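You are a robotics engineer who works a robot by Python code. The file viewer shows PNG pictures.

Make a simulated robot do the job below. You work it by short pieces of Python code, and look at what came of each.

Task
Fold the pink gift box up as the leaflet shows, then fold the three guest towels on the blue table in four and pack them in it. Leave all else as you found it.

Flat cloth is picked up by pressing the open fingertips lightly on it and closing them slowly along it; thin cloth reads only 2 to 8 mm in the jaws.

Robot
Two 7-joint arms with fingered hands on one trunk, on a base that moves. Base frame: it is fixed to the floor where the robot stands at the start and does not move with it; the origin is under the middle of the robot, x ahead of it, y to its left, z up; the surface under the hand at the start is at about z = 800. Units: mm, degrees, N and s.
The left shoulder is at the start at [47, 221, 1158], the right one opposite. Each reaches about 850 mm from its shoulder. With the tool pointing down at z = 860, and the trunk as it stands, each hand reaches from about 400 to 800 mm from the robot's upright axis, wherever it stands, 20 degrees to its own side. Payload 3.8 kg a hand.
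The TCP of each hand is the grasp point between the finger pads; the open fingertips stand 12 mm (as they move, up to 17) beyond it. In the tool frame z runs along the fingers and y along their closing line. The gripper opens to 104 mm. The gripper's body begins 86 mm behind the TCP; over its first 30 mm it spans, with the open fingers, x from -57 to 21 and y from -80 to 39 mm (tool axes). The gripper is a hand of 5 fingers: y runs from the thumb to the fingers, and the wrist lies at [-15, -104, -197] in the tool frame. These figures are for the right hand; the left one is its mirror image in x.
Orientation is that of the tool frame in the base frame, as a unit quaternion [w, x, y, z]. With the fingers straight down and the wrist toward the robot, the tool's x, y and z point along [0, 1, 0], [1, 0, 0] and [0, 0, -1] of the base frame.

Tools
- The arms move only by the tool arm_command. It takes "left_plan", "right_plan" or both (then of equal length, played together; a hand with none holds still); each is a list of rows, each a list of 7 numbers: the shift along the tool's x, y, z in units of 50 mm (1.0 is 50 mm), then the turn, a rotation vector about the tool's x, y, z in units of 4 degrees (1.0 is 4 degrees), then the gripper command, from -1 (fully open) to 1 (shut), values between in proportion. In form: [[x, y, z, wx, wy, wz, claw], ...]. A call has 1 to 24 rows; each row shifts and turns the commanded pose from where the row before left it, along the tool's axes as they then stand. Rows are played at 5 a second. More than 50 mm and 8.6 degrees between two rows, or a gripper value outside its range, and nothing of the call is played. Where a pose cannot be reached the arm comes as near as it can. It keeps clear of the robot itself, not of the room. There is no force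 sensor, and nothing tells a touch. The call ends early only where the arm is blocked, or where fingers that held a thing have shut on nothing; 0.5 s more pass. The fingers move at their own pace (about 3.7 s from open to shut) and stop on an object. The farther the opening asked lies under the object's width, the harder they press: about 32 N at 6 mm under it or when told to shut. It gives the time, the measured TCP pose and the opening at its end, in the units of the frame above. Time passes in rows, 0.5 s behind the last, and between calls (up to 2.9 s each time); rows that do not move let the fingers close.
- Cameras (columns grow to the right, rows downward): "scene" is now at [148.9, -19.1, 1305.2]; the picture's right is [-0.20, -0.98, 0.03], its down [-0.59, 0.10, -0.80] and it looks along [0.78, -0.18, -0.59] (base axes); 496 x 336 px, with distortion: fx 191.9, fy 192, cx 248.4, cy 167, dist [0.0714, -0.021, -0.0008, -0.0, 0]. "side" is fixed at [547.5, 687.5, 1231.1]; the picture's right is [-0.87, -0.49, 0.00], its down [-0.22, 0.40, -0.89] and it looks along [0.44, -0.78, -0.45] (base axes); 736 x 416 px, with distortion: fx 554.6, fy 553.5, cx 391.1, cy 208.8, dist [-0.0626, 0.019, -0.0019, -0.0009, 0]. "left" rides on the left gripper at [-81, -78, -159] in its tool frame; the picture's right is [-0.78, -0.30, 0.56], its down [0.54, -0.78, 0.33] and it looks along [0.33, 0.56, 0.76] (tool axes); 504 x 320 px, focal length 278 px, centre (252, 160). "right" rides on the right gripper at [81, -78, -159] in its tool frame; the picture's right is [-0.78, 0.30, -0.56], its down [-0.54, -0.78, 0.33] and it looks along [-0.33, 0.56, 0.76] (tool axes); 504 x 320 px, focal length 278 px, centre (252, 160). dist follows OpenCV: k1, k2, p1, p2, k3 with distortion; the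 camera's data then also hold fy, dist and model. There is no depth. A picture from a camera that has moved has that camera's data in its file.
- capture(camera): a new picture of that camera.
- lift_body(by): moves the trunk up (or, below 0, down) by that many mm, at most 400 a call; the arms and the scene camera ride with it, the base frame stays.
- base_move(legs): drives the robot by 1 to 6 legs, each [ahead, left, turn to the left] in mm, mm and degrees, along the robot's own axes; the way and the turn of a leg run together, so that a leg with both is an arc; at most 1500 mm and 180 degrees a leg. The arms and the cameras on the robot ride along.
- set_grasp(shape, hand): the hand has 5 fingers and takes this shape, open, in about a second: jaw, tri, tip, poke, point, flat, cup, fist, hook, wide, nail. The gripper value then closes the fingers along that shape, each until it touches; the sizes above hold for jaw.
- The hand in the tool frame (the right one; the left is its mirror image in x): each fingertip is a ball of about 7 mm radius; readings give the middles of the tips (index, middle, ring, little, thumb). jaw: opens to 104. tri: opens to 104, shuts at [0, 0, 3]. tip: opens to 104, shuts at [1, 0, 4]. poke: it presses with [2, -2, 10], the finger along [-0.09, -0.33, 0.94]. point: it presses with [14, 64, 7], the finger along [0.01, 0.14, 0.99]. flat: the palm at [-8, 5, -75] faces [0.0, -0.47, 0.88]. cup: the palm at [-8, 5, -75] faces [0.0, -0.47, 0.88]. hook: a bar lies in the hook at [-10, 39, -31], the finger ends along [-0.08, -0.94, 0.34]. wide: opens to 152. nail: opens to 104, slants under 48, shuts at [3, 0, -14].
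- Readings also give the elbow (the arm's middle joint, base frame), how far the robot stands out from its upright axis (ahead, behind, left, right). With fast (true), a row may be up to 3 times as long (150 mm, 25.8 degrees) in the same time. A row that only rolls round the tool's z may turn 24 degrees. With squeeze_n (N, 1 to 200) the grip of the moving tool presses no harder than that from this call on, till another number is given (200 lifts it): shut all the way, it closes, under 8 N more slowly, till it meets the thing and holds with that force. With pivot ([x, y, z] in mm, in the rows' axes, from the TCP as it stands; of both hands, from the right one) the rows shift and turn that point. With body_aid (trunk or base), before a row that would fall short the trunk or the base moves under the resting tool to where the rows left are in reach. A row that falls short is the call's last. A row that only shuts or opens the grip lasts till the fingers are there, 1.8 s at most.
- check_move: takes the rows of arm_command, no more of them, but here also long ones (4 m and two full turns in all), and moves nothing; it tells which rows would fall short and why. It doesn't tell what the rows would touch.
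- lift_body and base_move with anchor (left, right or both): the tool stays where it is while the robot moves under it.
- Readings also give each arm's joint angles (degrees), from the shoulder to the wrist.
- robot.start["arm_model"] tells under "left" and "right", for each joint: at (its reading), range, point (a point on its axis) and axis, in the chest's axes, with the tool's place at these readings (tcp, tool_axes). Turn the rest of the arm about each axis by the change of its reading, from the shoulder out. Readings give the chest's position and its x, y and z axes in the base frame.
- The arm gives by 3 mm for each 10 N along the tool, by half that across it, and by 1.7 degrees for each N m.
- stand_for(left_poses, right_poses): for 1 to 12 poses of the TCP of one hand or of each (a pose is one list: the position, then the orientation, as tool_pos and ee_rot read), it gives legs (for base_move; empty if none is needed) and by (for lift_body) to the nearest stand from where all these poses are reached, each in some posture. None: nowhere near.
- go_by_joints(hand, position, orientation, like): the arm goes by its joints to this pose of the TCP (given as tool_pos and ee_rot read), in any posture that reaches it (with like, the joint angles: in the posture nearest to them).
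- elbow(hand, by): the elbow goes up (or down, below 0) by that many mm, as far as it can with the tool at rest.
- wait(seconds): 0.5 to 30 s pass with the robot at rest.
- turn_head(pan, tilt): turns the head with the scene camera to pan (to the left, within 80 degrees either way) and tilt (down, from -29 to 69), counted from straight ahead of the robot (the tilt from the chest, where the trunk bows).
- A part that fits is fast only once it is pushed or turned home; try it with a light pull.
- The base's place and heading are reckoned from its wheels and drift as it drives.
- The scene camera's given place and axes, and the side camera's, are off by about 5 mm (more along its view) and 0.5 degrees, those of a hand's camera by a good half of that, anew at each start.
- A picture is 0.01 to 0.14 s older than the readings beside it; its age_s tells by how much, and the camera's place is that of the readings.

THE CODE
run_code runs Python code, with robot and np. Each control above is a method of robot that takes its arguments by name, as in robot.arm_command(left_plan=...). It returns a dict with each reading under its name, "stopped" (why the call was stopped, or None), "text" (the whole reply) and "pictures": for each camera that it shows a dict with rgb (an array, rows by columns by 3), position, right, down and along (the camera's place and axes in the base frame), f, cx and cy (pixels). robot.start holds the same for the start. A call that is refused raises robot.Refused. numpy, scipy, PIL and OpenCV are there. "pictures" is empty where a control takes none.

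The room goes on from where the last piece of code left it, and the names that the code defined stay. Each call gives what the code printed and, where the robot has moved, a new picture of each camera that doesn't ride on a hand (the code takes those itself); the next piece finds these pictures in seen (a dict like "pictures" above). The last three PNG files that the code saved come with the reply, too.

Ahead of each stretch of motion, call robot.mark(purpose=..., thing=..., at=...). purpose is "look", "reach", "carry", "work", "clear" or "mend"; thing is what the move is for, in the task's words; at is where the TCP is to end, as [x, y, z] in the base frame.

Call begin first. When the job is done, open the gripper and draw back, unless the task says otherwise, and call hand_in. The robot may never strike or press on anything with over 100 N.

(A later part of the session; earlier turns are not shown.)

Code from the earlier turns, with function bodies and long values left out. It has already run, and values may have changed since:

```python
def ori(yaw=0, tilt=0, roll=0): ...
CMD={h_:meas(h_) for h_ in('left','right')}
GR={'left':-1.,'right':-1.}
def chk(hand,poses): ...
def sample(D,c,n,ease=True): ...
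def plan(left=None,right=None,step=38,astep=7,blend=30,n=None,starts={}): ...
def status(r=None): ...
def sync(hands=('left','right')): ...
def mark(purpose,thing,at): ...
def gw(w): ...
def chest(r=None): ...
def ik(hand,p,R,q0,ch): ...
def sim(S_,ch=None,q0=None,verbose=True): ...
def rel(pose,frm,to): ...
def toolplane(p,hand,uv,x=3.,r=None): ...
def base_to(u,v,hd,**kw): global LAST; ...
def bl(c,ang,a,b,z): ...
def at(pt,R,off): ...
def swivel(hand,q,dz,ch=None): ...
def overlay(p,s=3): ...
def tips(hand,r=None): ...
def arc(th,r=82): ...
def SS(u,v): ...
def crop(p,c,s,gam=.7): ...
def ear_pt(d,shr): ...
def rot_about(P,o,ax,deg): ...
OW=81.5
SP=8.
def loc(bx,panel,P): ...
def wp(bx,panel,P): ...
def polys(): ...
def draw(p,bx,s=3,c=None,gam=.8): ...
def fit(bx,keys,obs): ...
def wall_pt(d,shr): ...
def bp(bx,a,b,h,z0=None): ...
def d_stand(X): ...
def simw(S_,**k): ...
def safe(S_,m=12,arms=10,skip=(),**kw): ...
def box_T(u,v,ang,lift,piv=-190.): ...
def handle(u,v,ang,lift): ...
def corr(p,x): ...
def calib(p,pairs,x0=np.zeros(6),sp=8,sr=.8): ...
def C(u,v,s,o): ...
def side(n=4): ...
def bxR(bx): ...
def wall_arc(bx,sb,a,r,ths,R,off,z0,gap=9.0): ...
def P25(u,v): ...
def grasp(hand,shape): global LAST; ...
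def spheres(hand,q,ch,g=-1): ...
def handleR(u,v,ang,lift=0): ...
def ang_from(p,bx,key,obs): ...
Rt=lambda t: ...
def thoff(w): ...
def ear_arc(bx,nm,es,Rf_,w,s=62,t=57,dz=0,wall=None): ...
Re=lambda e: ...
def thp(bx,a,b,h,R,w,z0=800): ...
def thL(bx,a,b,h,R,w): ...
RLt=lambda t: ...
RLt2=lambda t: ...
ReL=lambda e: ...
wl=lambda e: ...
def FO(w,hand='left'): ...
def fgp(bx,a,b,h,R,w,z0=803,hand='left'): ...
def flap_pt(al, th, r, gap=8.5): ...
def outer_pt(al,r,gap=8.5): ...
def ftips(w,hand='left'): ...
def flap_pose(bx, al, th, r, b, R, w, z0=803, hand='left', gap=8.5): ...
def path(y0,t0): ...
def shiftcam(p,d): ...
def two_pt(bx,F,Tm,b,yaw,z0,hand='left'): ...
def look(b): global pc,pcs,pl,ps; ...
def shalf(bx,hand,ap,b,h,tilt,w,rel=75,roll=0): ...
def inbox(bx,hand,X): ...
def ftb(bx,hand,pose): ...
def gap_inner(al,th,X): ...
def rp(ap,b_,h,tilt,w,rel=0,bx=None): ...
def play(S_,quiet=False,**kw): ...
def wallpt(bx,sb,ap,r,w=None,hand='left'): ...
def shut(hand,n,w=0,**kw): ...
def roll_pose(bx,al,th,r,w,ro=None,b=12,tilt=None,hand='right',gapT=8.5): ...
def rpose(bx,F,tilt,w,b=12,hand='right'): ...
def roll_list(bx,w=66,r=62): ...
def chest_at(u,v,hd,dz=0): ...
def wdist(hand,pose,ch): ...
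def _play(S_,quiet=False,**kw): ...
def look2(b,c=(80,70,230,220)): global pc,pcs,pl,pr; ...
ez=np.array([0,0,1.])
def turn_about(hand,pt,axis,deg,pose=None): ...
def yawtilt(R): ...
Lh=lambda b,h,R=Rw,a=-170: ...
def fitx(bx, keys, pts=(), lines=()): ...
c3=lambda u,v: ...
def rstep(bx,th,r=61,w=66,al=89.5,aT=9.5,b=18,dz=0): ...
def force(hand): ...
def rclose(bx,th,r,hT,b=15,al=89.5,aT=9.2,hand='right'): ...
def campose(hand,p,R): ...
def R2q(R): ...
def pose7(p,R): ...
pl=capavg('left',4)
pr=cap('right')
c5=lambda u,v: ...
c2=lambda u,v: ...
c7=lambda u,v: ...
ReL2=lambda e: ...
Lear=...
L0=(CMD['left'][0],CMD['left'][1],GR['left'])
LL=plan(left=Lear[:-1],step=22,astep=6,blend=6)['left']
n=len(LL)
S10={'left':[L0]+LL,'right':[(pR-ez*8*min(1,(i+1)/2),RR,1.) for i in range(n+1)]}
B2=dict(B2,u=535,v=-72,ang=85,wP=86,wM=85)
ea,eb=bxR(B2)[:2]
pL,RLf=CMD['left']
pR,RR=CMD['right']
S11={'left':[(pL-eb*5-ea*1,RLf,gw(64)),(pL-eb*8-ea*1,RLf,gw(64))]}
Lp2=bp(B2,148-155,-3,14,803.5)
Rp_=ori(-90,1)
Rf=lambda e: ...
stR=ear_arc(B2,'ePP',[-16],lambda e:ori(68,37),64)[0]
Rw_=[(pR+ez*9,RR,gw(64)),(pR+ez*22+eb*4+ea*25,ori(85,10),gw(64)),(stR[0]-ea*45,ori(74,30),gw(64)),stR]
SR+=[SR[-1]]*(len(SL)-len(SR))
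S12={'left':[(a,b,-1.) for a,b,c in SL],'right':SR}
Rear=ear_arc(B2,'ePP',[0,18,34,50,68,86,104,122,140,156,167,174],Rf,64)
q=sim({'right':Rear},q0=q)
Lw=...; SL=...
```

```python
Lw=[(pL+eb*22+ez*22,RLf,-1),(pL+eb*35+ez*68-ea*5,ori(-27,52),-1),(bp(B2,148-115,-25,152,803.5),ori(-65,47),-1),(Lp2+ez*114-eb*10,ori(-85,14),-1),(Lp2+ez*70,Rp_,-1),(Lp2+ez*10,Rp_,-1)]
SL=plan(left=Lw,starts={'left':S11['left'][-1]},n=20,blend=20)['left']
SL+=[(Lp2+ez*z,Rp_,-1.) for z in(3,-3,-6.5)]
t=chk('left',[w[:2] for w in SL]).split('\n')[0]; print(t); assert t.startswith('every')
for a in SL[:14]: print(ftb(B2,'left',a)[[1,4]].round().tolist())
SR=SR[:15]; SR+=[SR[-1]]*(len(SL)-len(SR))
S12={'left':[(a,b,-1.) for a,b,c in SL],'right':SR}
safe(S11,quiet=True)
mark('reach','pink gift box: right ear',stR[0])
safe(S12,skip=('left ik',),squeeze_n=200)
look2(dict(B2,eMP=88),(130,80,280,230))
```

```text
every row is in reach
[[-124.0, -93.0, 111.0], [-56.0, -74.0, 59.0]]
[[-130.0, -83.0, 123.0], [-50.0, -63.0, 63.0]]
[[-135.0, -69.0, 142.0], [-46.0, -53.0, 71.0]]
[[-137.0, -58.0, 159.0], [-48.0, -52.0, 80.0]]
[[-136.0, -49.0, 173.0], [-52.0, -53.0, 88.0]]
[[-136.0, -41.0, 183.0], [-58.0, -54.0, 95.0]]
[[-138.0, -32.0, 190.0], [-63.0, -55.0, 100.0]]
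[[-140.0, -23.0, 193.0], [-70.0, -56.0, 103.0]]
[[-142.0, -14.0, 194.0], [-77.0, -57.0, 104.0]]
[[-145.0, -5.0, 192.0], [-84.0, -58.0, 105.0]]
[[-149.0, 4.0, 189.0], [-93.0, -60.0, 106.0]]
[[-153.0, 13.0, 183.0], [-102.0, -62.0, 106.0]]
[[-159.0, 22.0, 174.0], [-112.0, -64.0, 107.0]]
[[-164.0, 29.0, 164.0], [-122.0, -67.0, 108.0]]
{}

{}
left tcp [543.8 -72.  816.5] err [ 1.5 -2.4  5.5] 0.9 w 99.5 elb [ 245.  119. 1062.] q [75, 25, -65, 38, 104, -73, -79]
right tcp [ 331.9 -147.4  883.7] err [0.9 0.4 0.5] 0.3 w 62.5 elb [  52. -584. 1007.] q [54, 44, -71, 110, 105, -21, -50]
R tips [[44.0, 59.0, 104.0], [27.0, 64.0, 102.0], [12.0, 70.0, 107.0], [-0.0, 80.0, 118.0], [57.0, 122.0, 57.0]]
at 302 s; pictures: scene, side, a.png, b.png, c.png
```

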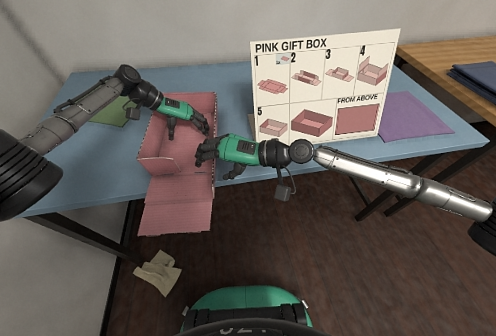

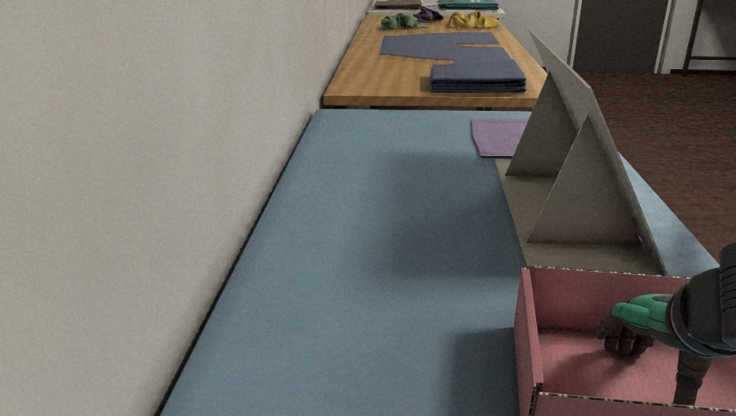

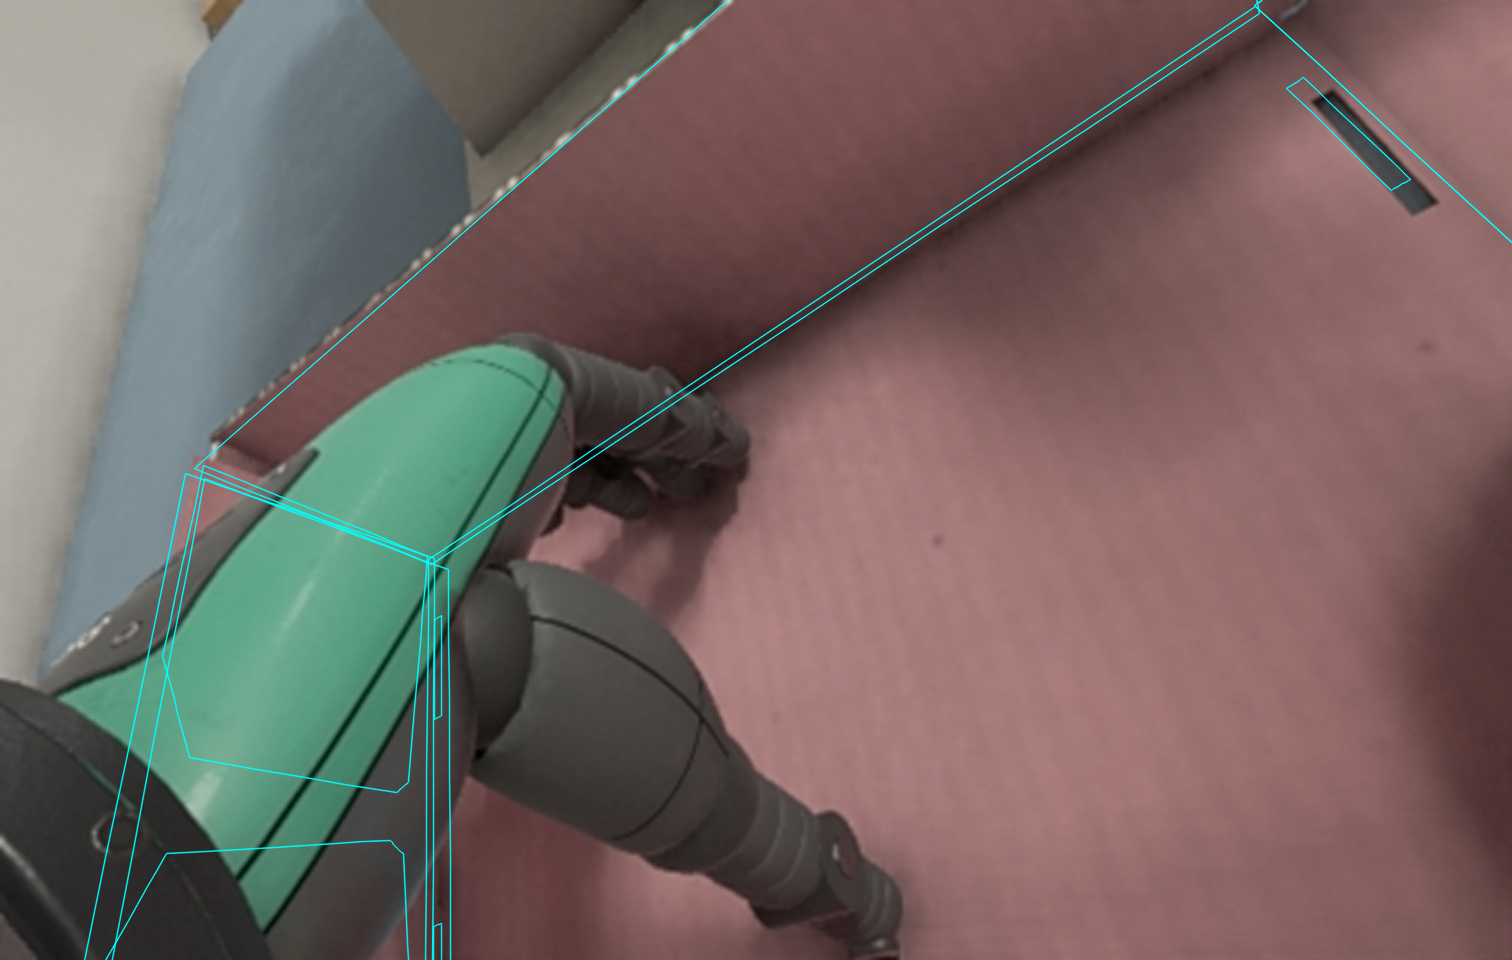

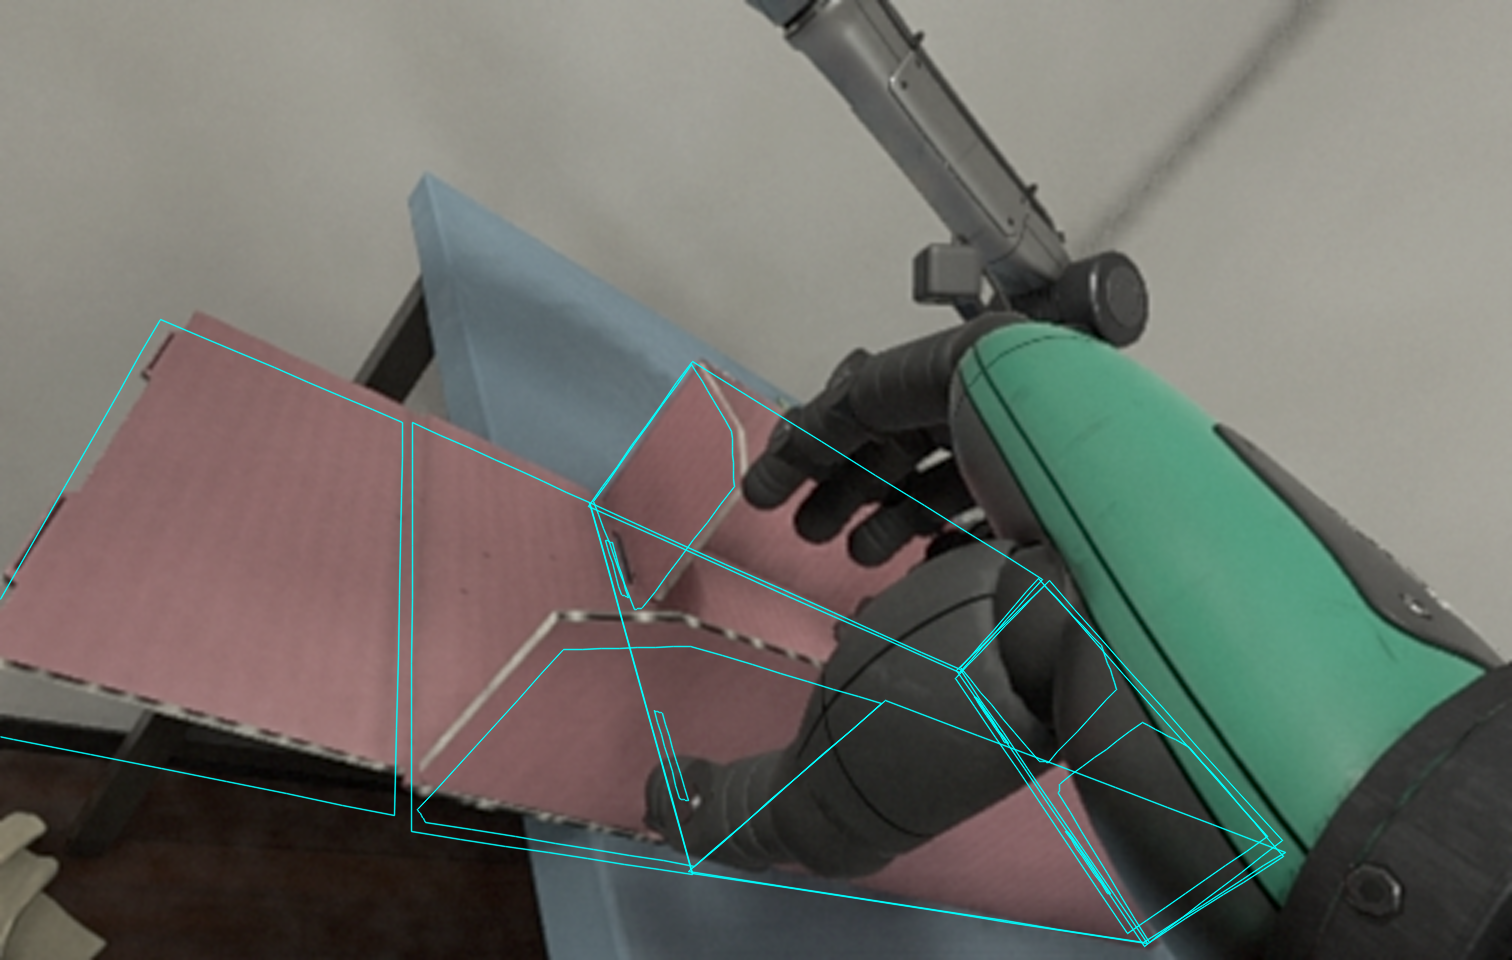

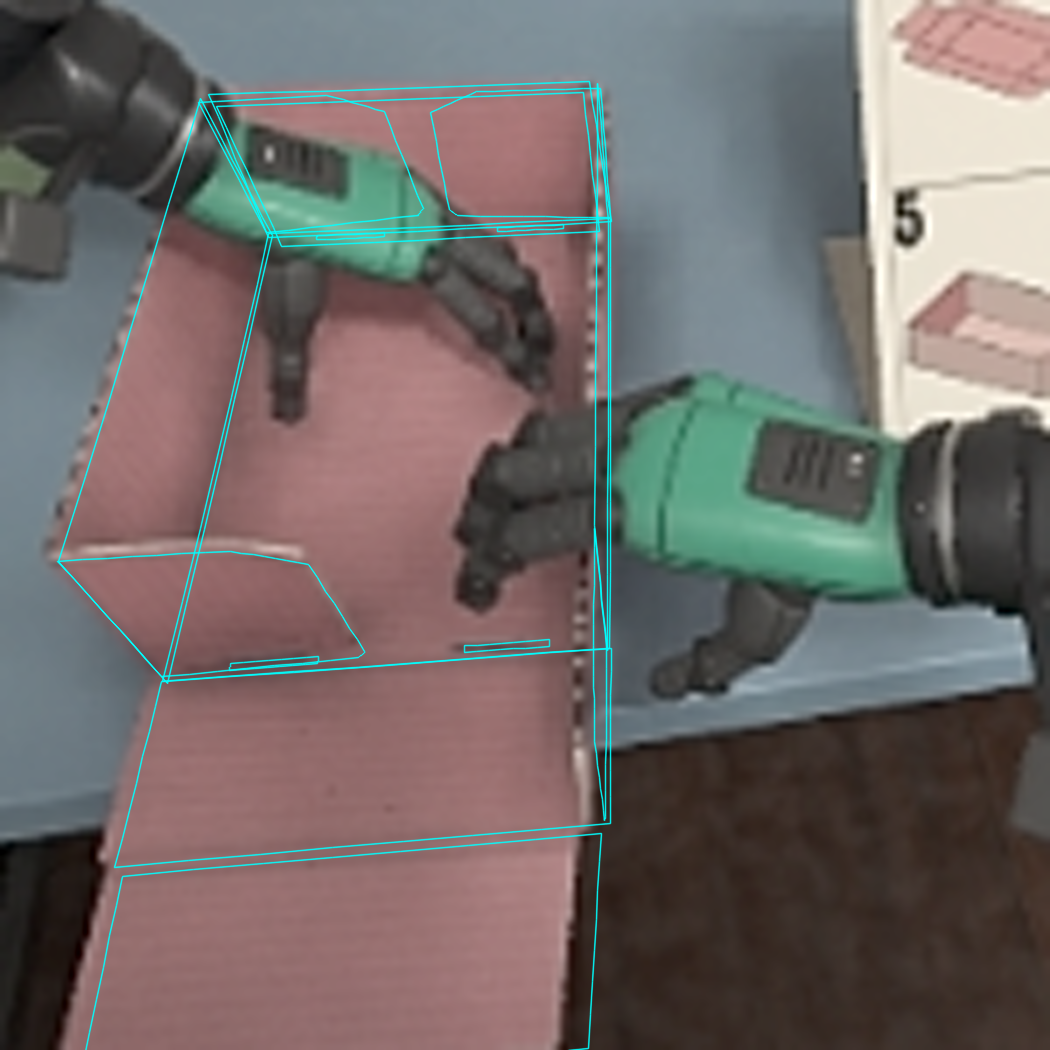

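```python
obs=[(pr,'b',(321,-86),c3(195,312)),(pr,'ePP',(231,158,-1.5),c3(556,615)),(pr,'ePP',(231,99.5,-1.5),c3(422,770)),(pr,'wM',(145,-175),c3(703,360)),(pr,'b',(142.7,-66.5),c3(615,535)),(pr,'b',(142.7,-30.5),c3(631,583)),(pr,'b',(321,-30.5),c3(82,493)),
(pl,'b',(142.7,66.5),c3(1322,97)),(pl,'b',(142.7,30.5),c3(1426,208))]
B2=fitx(B2,['u','v','ang','wP','wM'],obs); ea,eb=bxR(B2)[:2]
Rf=lambda e: ori(np.interp(e,[0,40,135,175],[66,53,3,-9])+B2['ang']-84,37)
Rear=ear_arc(dict(B2,wP=85),'ePP',[0,18,34,50,68,86,104,122,140,156,167,173],Rf,64)
S13=plan(right=Rear,step=22,astep=6,blend=6)
t=chk('right',[w[:2] for w in S13['right']]).split('\n')[0]; print(t,len(S13['right'])); assert t.startswith('every')
mark('work','pink gift box: fold the right ear in',Rear[-1][0])
safe(S13)
look2(dict(B2,eMP=90,ePP=170),(130,80,280,230))
```

```text
{'u': 536.6, 'v': -72.0, 'ang': 82.1, 'wP': 86.1, 'wM': 82.7} res px [ -1.4  -1.1   0.5  -0.1  -0.8   0.7  -0.4   0.3  -0.    0.   -1.2   1.1
  20.2 -38.3   0.2  -0.1  -0.6   0.5]
every row is in reach 15
{'arms': 30}
left tcp [544.8 -71.8 816.1] err [ 2.6 -2.2  5.1] 0.7 w 92.0 elb [ 246.  119. 1062.] q [75, 25, -65, 38, 104, -73, -79]
right tcp [ 468.7 -145.9  886.3] err [ 0.7  0.  -0. ] 0.3 w 62.7 elb [  61. -370.  906.] q [35, -1, -56, 92, -42, -70, 64]
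R tips [[-124.0, 78.0, 106.0], [-124.0, 95.0, 105.0], [-122.0, 111.0, 109.0], [-115.0, 126.0, 120.0], [-62.0, 81.0, 60.0]]
at 306 s; pictures: scene, side, a.png, b.png, c.png
```

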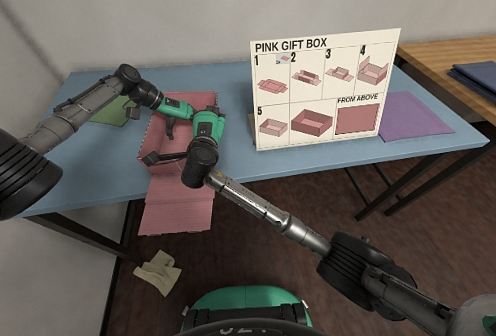

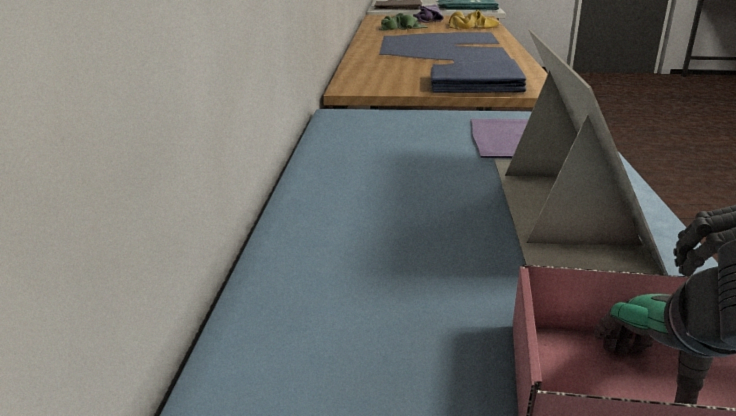

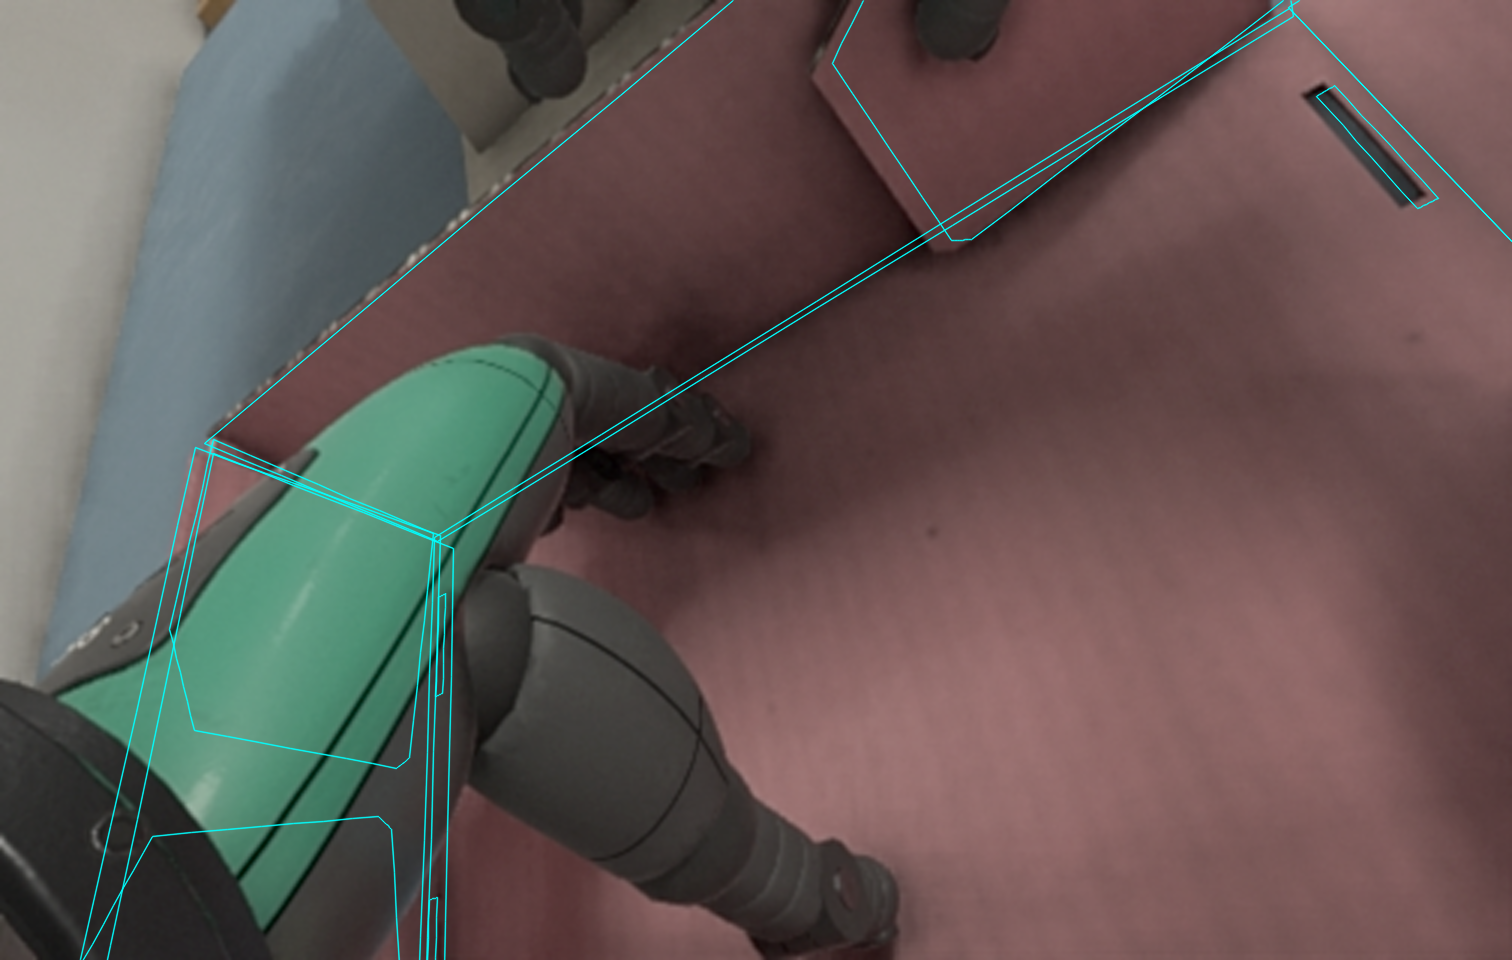

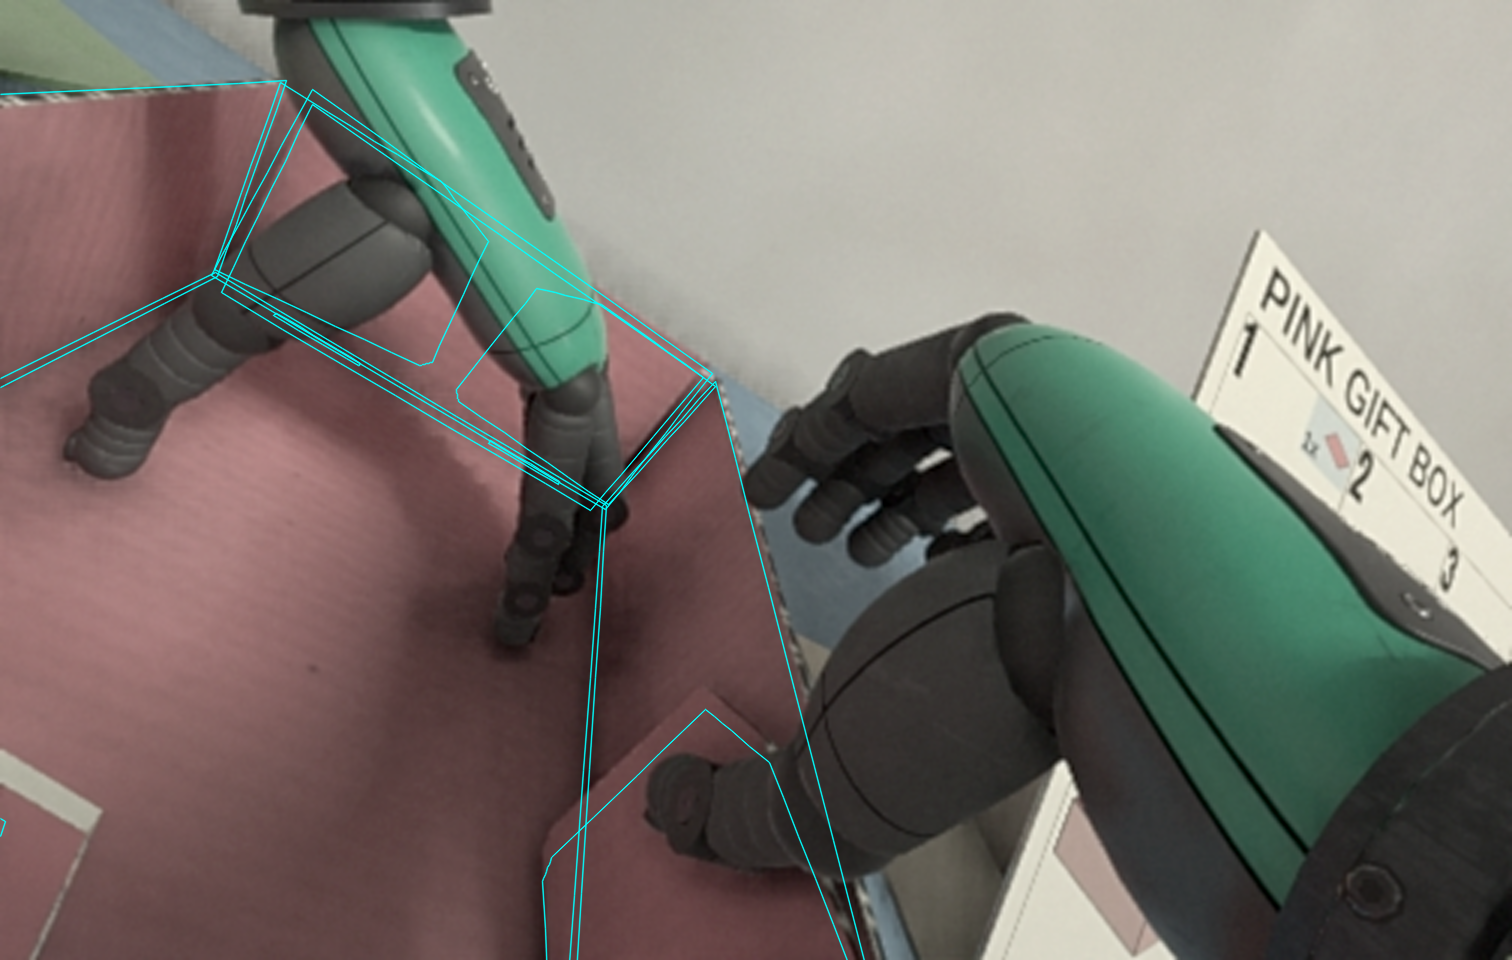

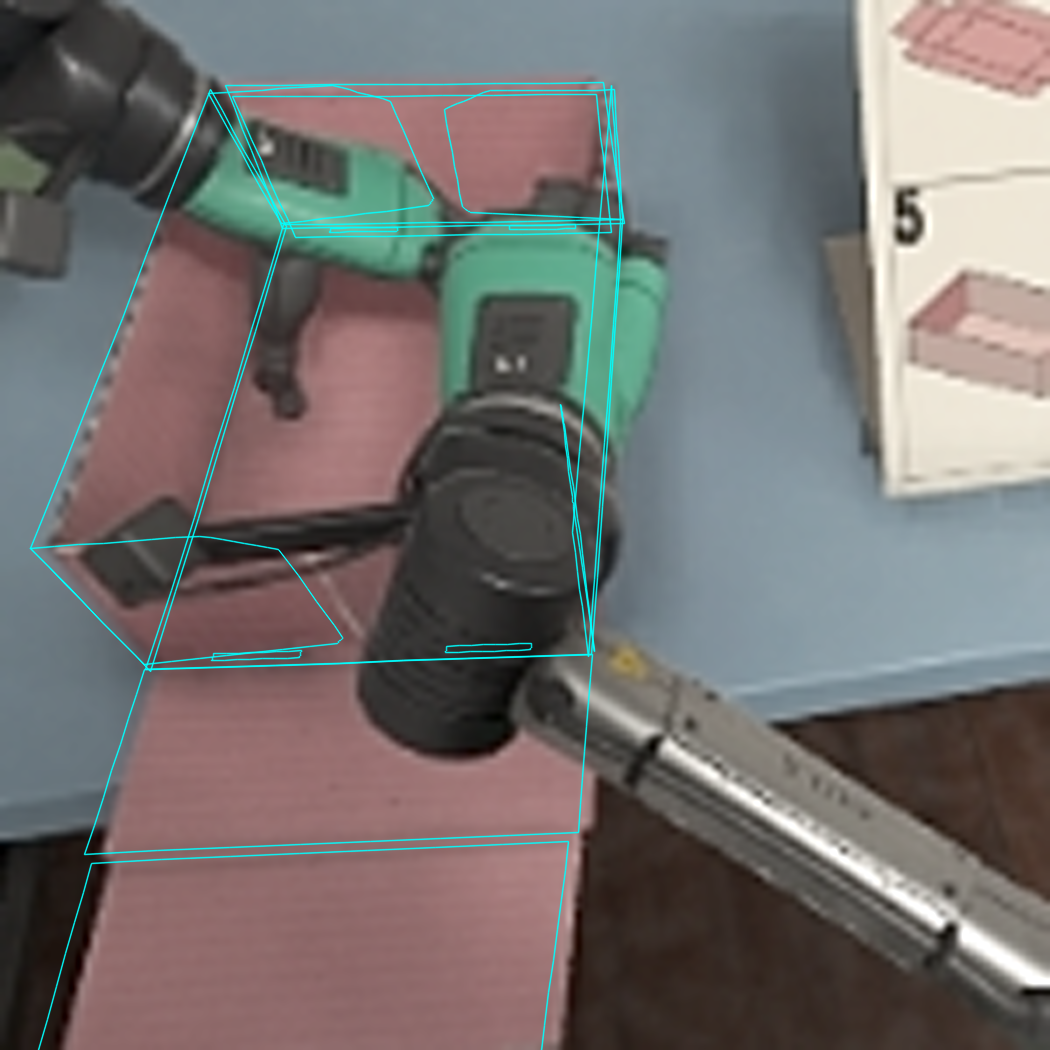

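```python
B2=dict(B2,u=539,v=-72,ang=84,eMP=90,ePP=90,wP=85,wM=84); ea,eb=bxR(B2)[:2]
def tp_(ap,b,h,yaw,tilt,w=64,bx=None): return thp(bx or B2,148+ap,b,h,ori(yaw,tilt),w,800.5)
Wx=[tp_(-52,62,80,-8,38),tp_(-35,62,112,0,41),tp_(60,112,108,28,52),tp_(140,122,30,52,61),tp_(146,114,-24,54,62),tp_(146,71,-22,54,62)]
S14=plan(right=Wx,step=32,astep=7,blend=18)
for s in S14['right']: print(ftb(B2,'right',s)[[1,4]].round().tolist())
q=sim(S14)
def fl(al,th,r,b,yaw,tilt): x=flap_pt(al,th,r); return tp_(x[0],b,x[1],yaw,tilt)
Wl=[fl(0,0,56,71,54,62),fl(15,3,56,70,52,61),fl(30,6,56,68,47,59),fl(45,9,56,63,39,56),fl(60,12,56,56,29,53),fl(75,15,56,47,19,50),fl(88,20,56,40,11,48),fl(90,40,58,34,7,46),fl(90,62,59,30,5,45),fl(90,82,59,28,5,45)]
S15=plan(right=Wl,starts={'right':S14['right'][-1]},step=26,astep=6,blend=8)
for s in S15['right']: print(ftb(B2,'right',s)[[1,4]].round().tolist())
q=sim(S15,q0=q)
print(chk('right',[w[:2] for w in S14['right'][::2]+Wl]))
```

```text
[[-115.0, 81.0, 121.0], [-53.0, 68.0, 74.0]]
[[-103.0, 70.0, 149.0], [-41.0, 62.0, 100.0]]
[[-83.0, 70.0, 163.0], [-23.0, 69.0, 111.0]]
[[-58.0, 76.0, 165.0], [-0.0, 80.0, 110.0]]
[[-33.0, 82.0, 166.0], [21.0, 92.0, 110.0]]
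[[-7.0, 88.0, 168.0], [43.0, 103.0, 109.0]]
[[19.0, 93.0, 164.0], [65.0, 112.0, 102.0]]
[[45.0, 93.0, 146.0], [87.0, 116.0, 82.0]]
[[71.0, 94.0, 126.0], [108.0, 119.0, 61.0]]
[[97.0, 94.0, 107.0], [130.0, 121.0, 40.0]]
[[112.0, 92.0, 80.0], [142.0, 119.0, 12.0]]
[[117.0, 84.0, 50.0], [145.0, 111.0, -18.0]]
[[117.0, 58.0, 46.0], [146.0, 85.0, -23.0]]
[[117.0, 44.0, 47.0], [146.0, 71.0, -22.0]]
14 rows {'right ik': (0, 13, ''), 'right stand': (98, 0, 'fing'), 'right table': (108, 13, 'knuck'), 'right wall': (472, 0, 'cam'), 'arms': (40, 0, 'knuck/fing')}
   right [ -8.  18. -34. 107. -54.  29.  60.] elbow [-155. -442.  878.]
[[117.0, 44.0, 62.0], [145.0, 71.0, -7.0]]
[[114.0, 43.0, 86.0], [144.0, 70.0, 18.0]]
[[108.0, 42.0, 110.0], [139.0, 70.0, 42.0]]
[[97.0, 42.0, 132.0], [130.0, 68.0, 65.0]]
[[81.0, 40.0, 152.0], [118.0, 66.0, 86.0]]
[[63.0, 39.0, 169.0], [103.0, 63.0, 105.0]]
[[41.0, 38.0, 182.0], [85.0, 59.0, 119.0]]
[[19.0, 37.0, 193.0], [66.0, 55.0, 131.0]]
[[-5.0, 36.0, 199.0], [44.0, 50.0, 139.0]]
[[-30.0, 35.0, 204.0], [22.0, 45.0, 145.0]]
[[-55.0, 35.0, 204.0], [-1.0, 41.0, 146.0]]
[[-80.0, 33.0, 199.0], [-24.0, 36.0, 143.0]]
[[-102.0, 31.0, 187.0], [-44.0, 32.0, 131.0]]
[[-115.0, 29.0, 170.0], [-57.0, 29.0, 116.0]]
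[[-120.0, 28.0, 160.0], [-62.0, 28.0, 106.0]]
15 rows {'right ik': (0, 14, ''), 'right stand': (147, 14, 'fing'), 'right table': (116, 0, 'knuck'), 'right wall': (468, 14, 'cam'), 'arms': (39, 14, 'wrist/fing')}
   right [ 46.   4. -66.  94. -33. -62.  68.] elbow [ 101. -400.  937.]
every row is in reach
right fingertips at the last pose, as now bent (base frame): [[487.0, 163.0, 960.0], [496.0, 149.0, 960.0], [504.0, 135.0, 963.0], [505.0, 117.0, 973.0], [443.0, 128.0, 905.0]]
at 308 s; pictures: scene, side
```

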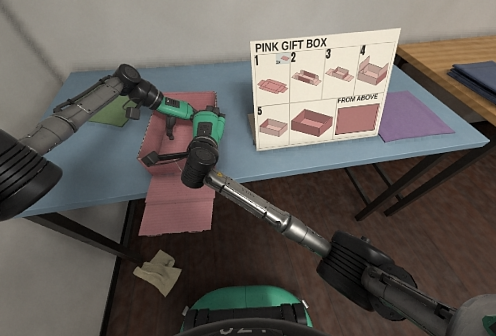

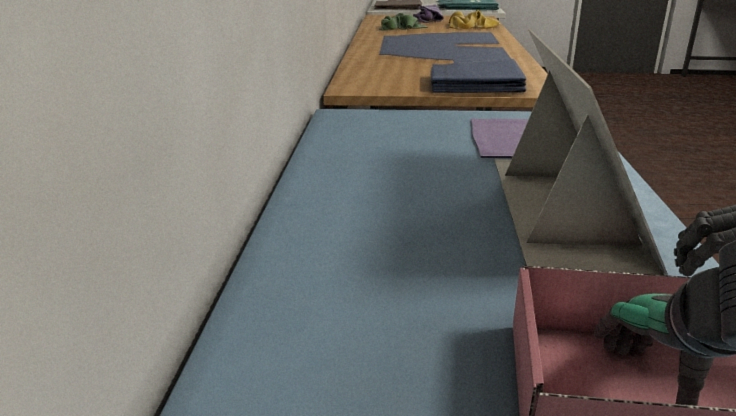

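```python
import inspect
status()
for nm,S_ in (('S14',S14),('S15',S15)):
    print(nm)
    for ps in S_['right']:
        t=ftb(B2,'right',ps); print('  thumb',t[-1].round(),'idx',t[0].round(),'ring',t[2].round(),'yt',np.round(yawtilt(ps[1])), 'w',round((1-ps[2])*52))
look2(B2)
print(OW,SP)
```

```text
left tcp [544.8 -71.8 816.1] err [ 2.6 -2.2  5.1] 0.7 w 92.0 elb [ 246.  119. 1062.] q [75, 25, -65, 38, 104, -73, -79]
right tcp [ 468.7 -145.9  886.3] err [ 0.7  0.  -0. ] 0.3 w 62.7 elb [  61. -370.  906.] q [35, -1, -56, 92, -42, -70, 64]
S14
  thumb [-53.  68.  74.] idx [-116.   64.  121.] ring [-112.   98.  125.] yt [-9. 38.] w 64
  thumb [-41.  62. 100.] idx [-101.   53.  150.] ring [-101.   87.  153.] yt [-3. 40.] w 64
  thumb [-23.  69. 111.] idx [-79.  53. 164.] ring [-83.  87. 167.] yt [ 4. 42.] w 64
  thumb [ -0.  80. 110.] idx [-53.  60. 166.] ring [-60.  93. 168.] yt [10. 45.] w 64
  thumb [ 21.  92. 110.] idx [-26.  67. 167.] ring [-37.  99. 169.] yt [16. 48.] w 64
  thumb [ 43. 103. 109.] idx [  1.  74. 169.] ring [-13. 105. 171.] yt [23. 50.] w 64
  thumb [ 65. 112. 102.] idx [ 29.  79. 164.] ring [ 11. 109. 166.] yt [29. 52.] w 64
  thumb [ 87. 116.  82.] idx [ 56.  81. 146.] ring [ 36. 108. 148.] yt [36. 55.] w 64
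  thumb [108. 119.  61.] idx [ 84.  83. 127.] ring [ 60. 107. 129.] yt [42. 57.] w 64
  thumb [130. 121.  40.] idx [112.  85. 107.] ring [ 85. 107. 110.] yt [49. 60.] w 64
  thumb [142. 119.  12.] idx [127.  84.  80.] ring [100. 104.  82.] yt [53. 61.] w 64
  thumb [145. 111. -18.] idx [132.  76.  51.] ring [104.  95.  53.] yt [54. 62.] w 64
  thumb [146.  85. -23.] idx [132.  50.  46.] ring [104.  69.  49.] yt [54. 62.] w 64
  thumb [146.  71. -22.] idx [132.  36.  47.] ring [104.  55.  49.] yt [54. 62.] w 64
S15
  thumb [145.  71.  -7.] idx [132.  36.  62.] ring [104.  55.  64.] yt [54. 62.] w 64
  thumb [144.  70.  18.] idx [129.  35.  87.] ring [101.  55.  89.] yt [53. 61.] w 64
  thumb [139.  70.  42.] idx [123.  34. 110.] ring [ 96.  54. 113.] yt [51. 61.] w 64
  thumb [130.  68.  65.] idx [111.  32. 133.] ring [ 85.  54. 135.] yt [48. 59.] w 64
  thumb [118.  66.  86.] idx [ 95.  30. 152.] ring [ 70.  54. 154.] yt [44. 58.] w 64
  thumb [103.  63. 105.] idx [ 75.  27. 170.] ring [ 53.  53. 172.] yt [39. 56.] w 64
  thumb [ 85.  59. 119.] idx [ 53.  25. 182.] ring [ 33.  53. 185.] yt [34. 54.] w 64
  thumb [ 66.  55. 131.] idx [ 29.  23. 193.] ring [ 12.  53. 196.] yt [28. 53.] w 64
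  thumb [ 44.  50. 139.] idx [  3.  21. 200.] ring [-11.  52. 202.] yt [23. 51.] w 64
  thumb [ 22.  45. 145.] idx [-23.  20. 204.] ring [-34.  52. 207.] yt [17. 50.] w 64
  thumb [ -1.  41. 146.] idx [-49.  19. 205.] ring [-58.  52. 207.] yt [12. 48.] w 64
  thumb [-24.  36. 143.] idx [-75.  17. 200.] ring [-82.  50. 202.] yt [ 8. 47.] w 64
  thumb [-44.  32. 131.] idx [-98.  14. 187.] ring [-102.   48.  190.] yt [ 6. 45.] w 64
  thumb [-57.  29. 116.] idx [-111.   12.  171.] ring [-116.   46.  174.] yt [ 5. 45.] w 64
  thumb [-62.  28. 106.] idx [-116.   11.  161.] ring [-121.   45.  164.] yt [ 5. 45.] w 64
R tips [[-119.0, 78.0, 106.0], [-119.0, 95.0, 105.0], [-116.0, 111.0, 109.0], [-108.0, 125.0, 120.0], [-57.0, 78.0, 60.0]]
81.5 8.0
at 310 s; pictures: a.png, b.png, c.png
```

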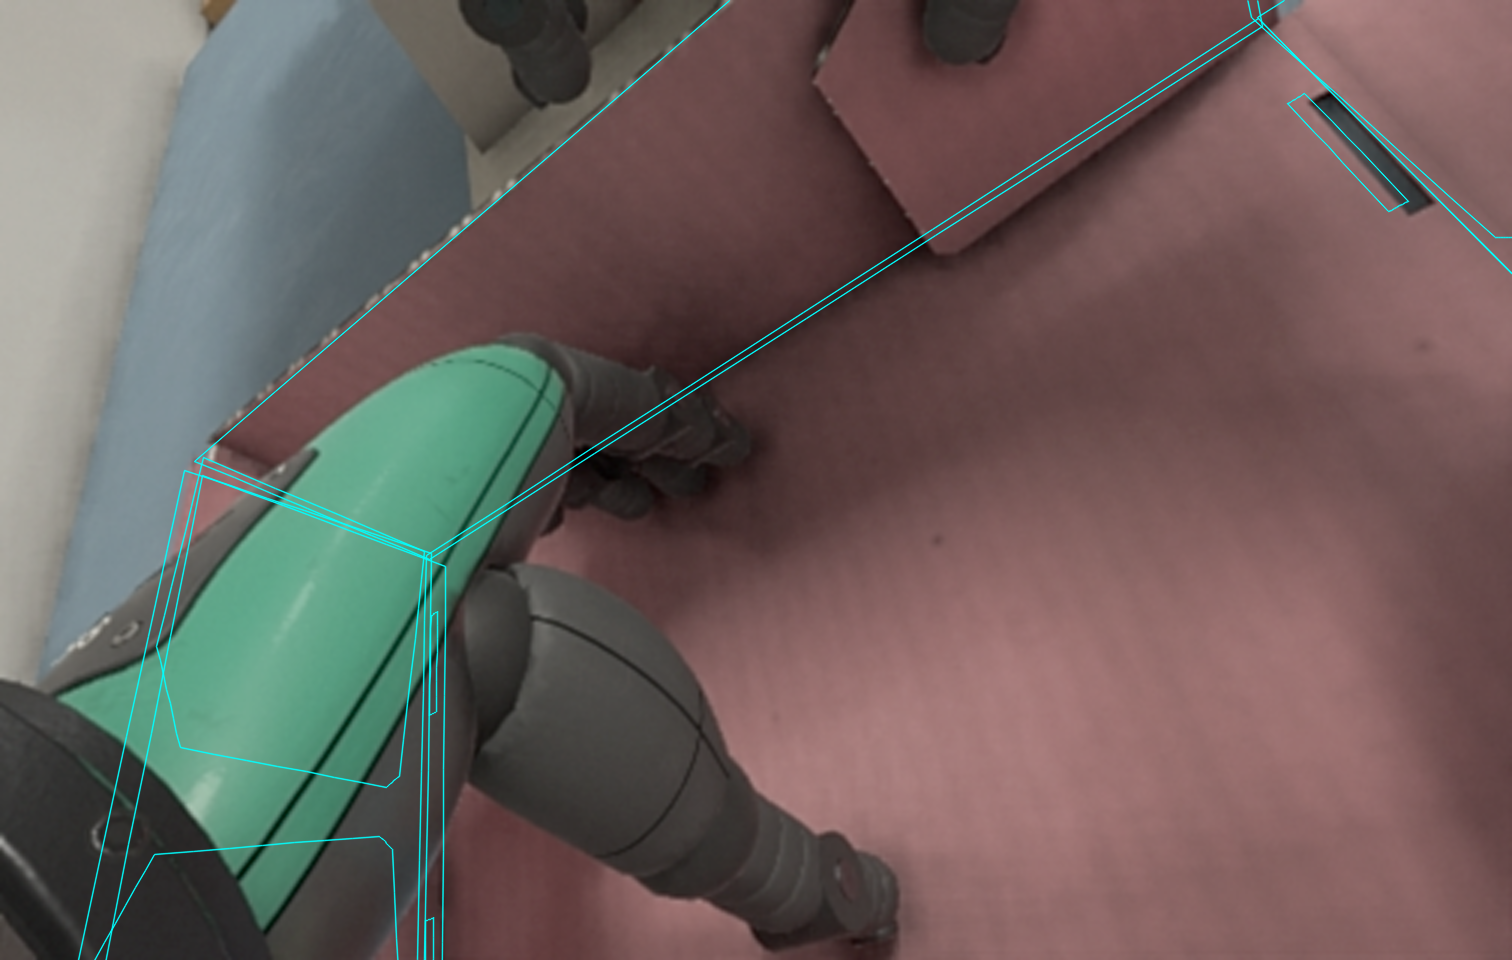

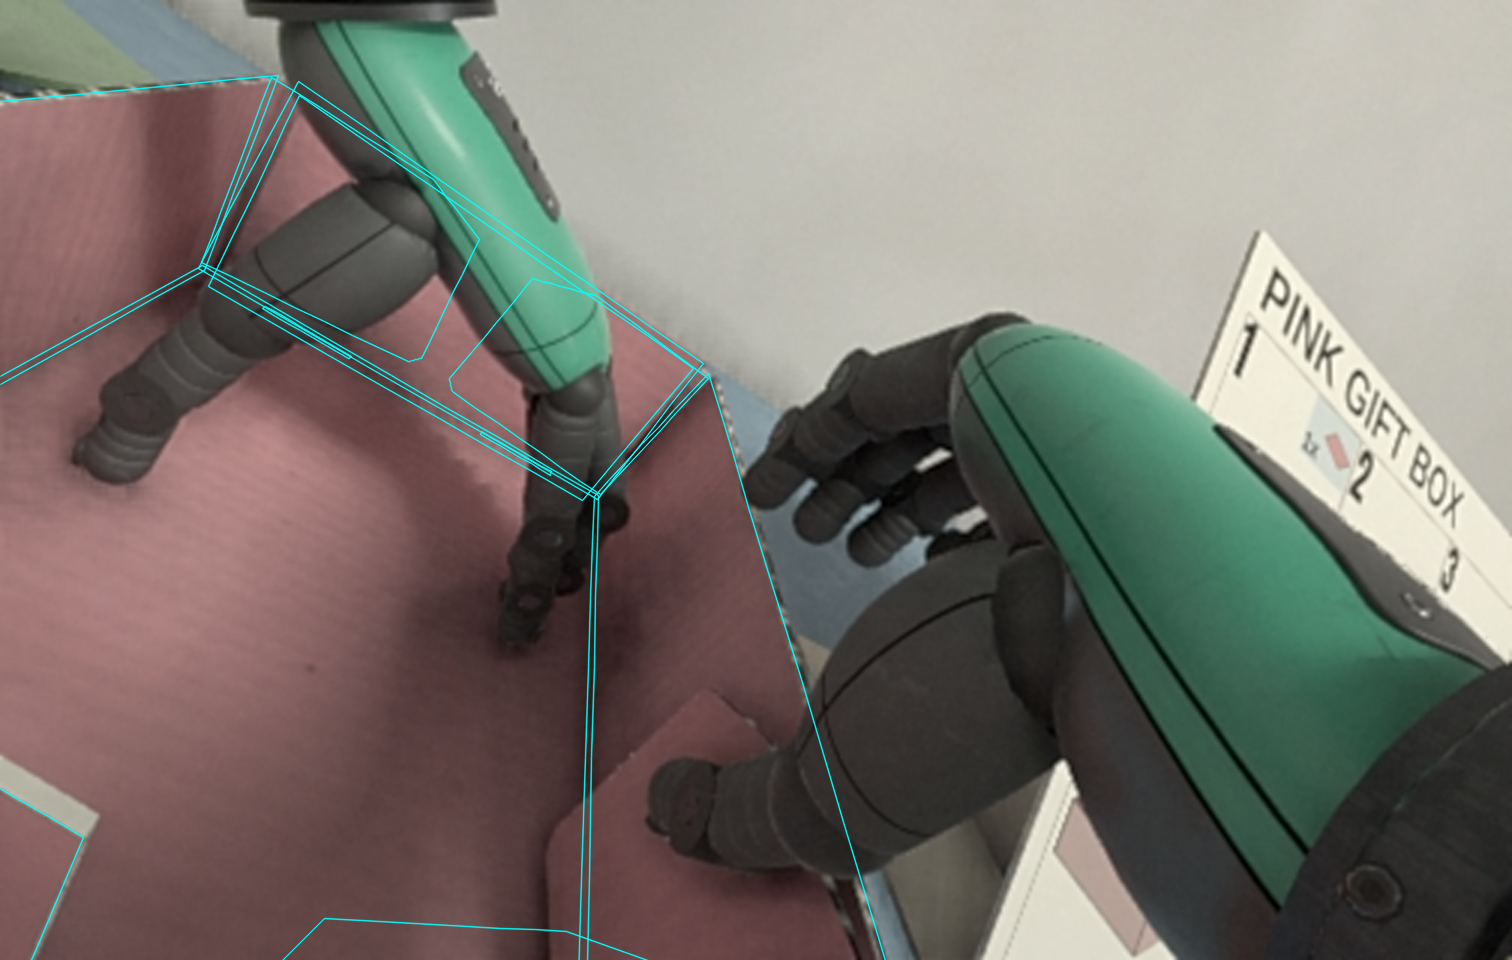

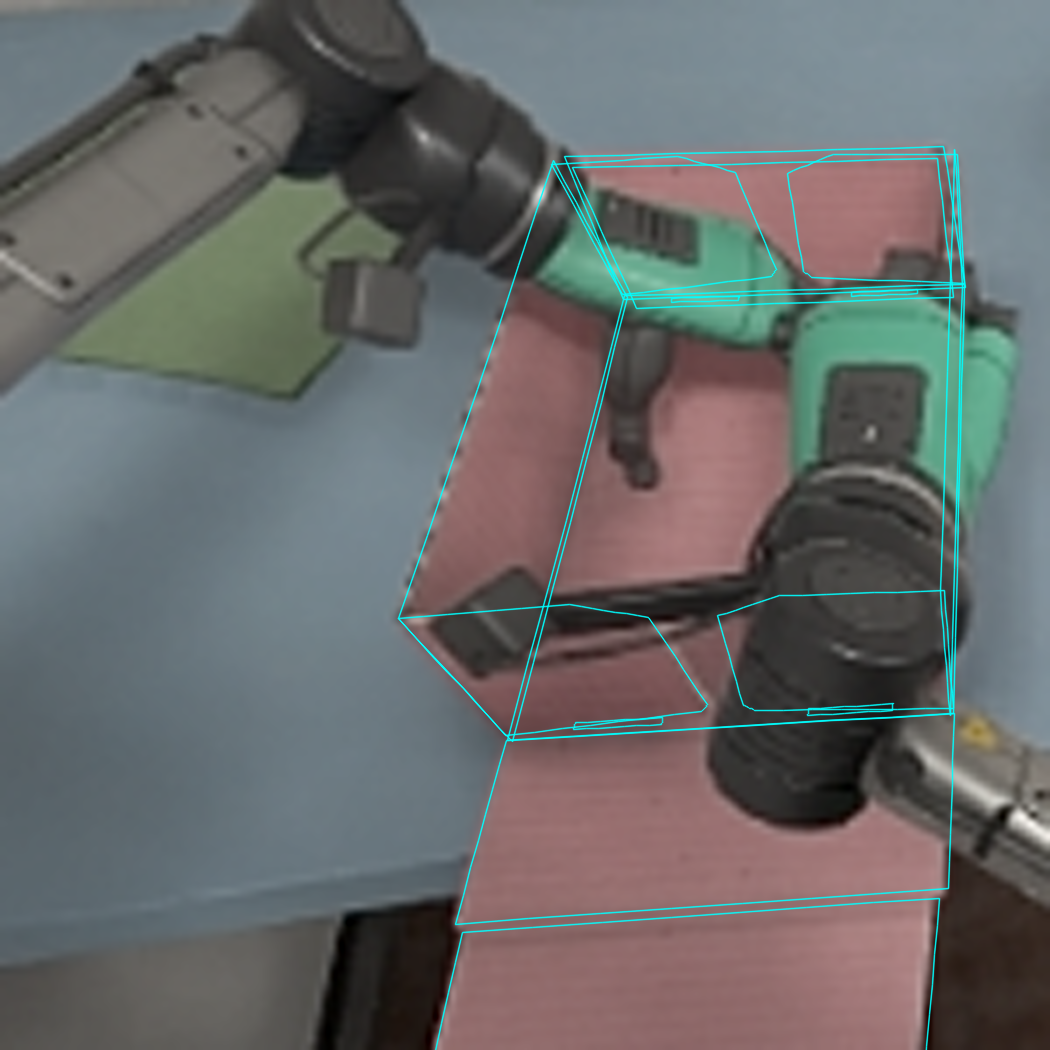

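```python
mark('reach','pink gift box',S14['right'][-1][0])
safe(S14,m=5,arms=5)
status()
look2(B2,(80,70,260,260))
```

```text
{}
left tcp [544.7 -72.4 817. ] err [ 2.5 -2.8  6. ] 1.0 w 92.0 elb [ 245.  119. 1062.] q [75, 25, -65, 39, 104, -72, -79]
right tcp [249.9 -98.8 814.9] err [1.4 0.2 0.3] 0.2 w 62.9 elb [-153. -441.  878.] q [-8, 18, -34, 107, -54, 29, 60]
left tcp [544.7 -72.4 817. ] err [ 2.5 -2.8  6. ] 1.0 w 92.0 elb [ 245.  119. 1062.] q [75, 25, -65, 39, 104, -72, -79]
right tcp [249.9 -98.8 814.9] err [1.4 0.2 0.3] 0.2 w 62.9 elb [-153. -441.  878.] q [-8, 18, -34, 107, -54, 29, 60]
R tips [[131.0, 35.0, 47.0], [116.0, 43.0, 46.0], [104.0, 54.0, 49.0], [96.0, 70.0, 57.0], [145.0, 71.0, -22.0]]
at 314 s; pictures: scene, side, a.png, b.png, c.png
```

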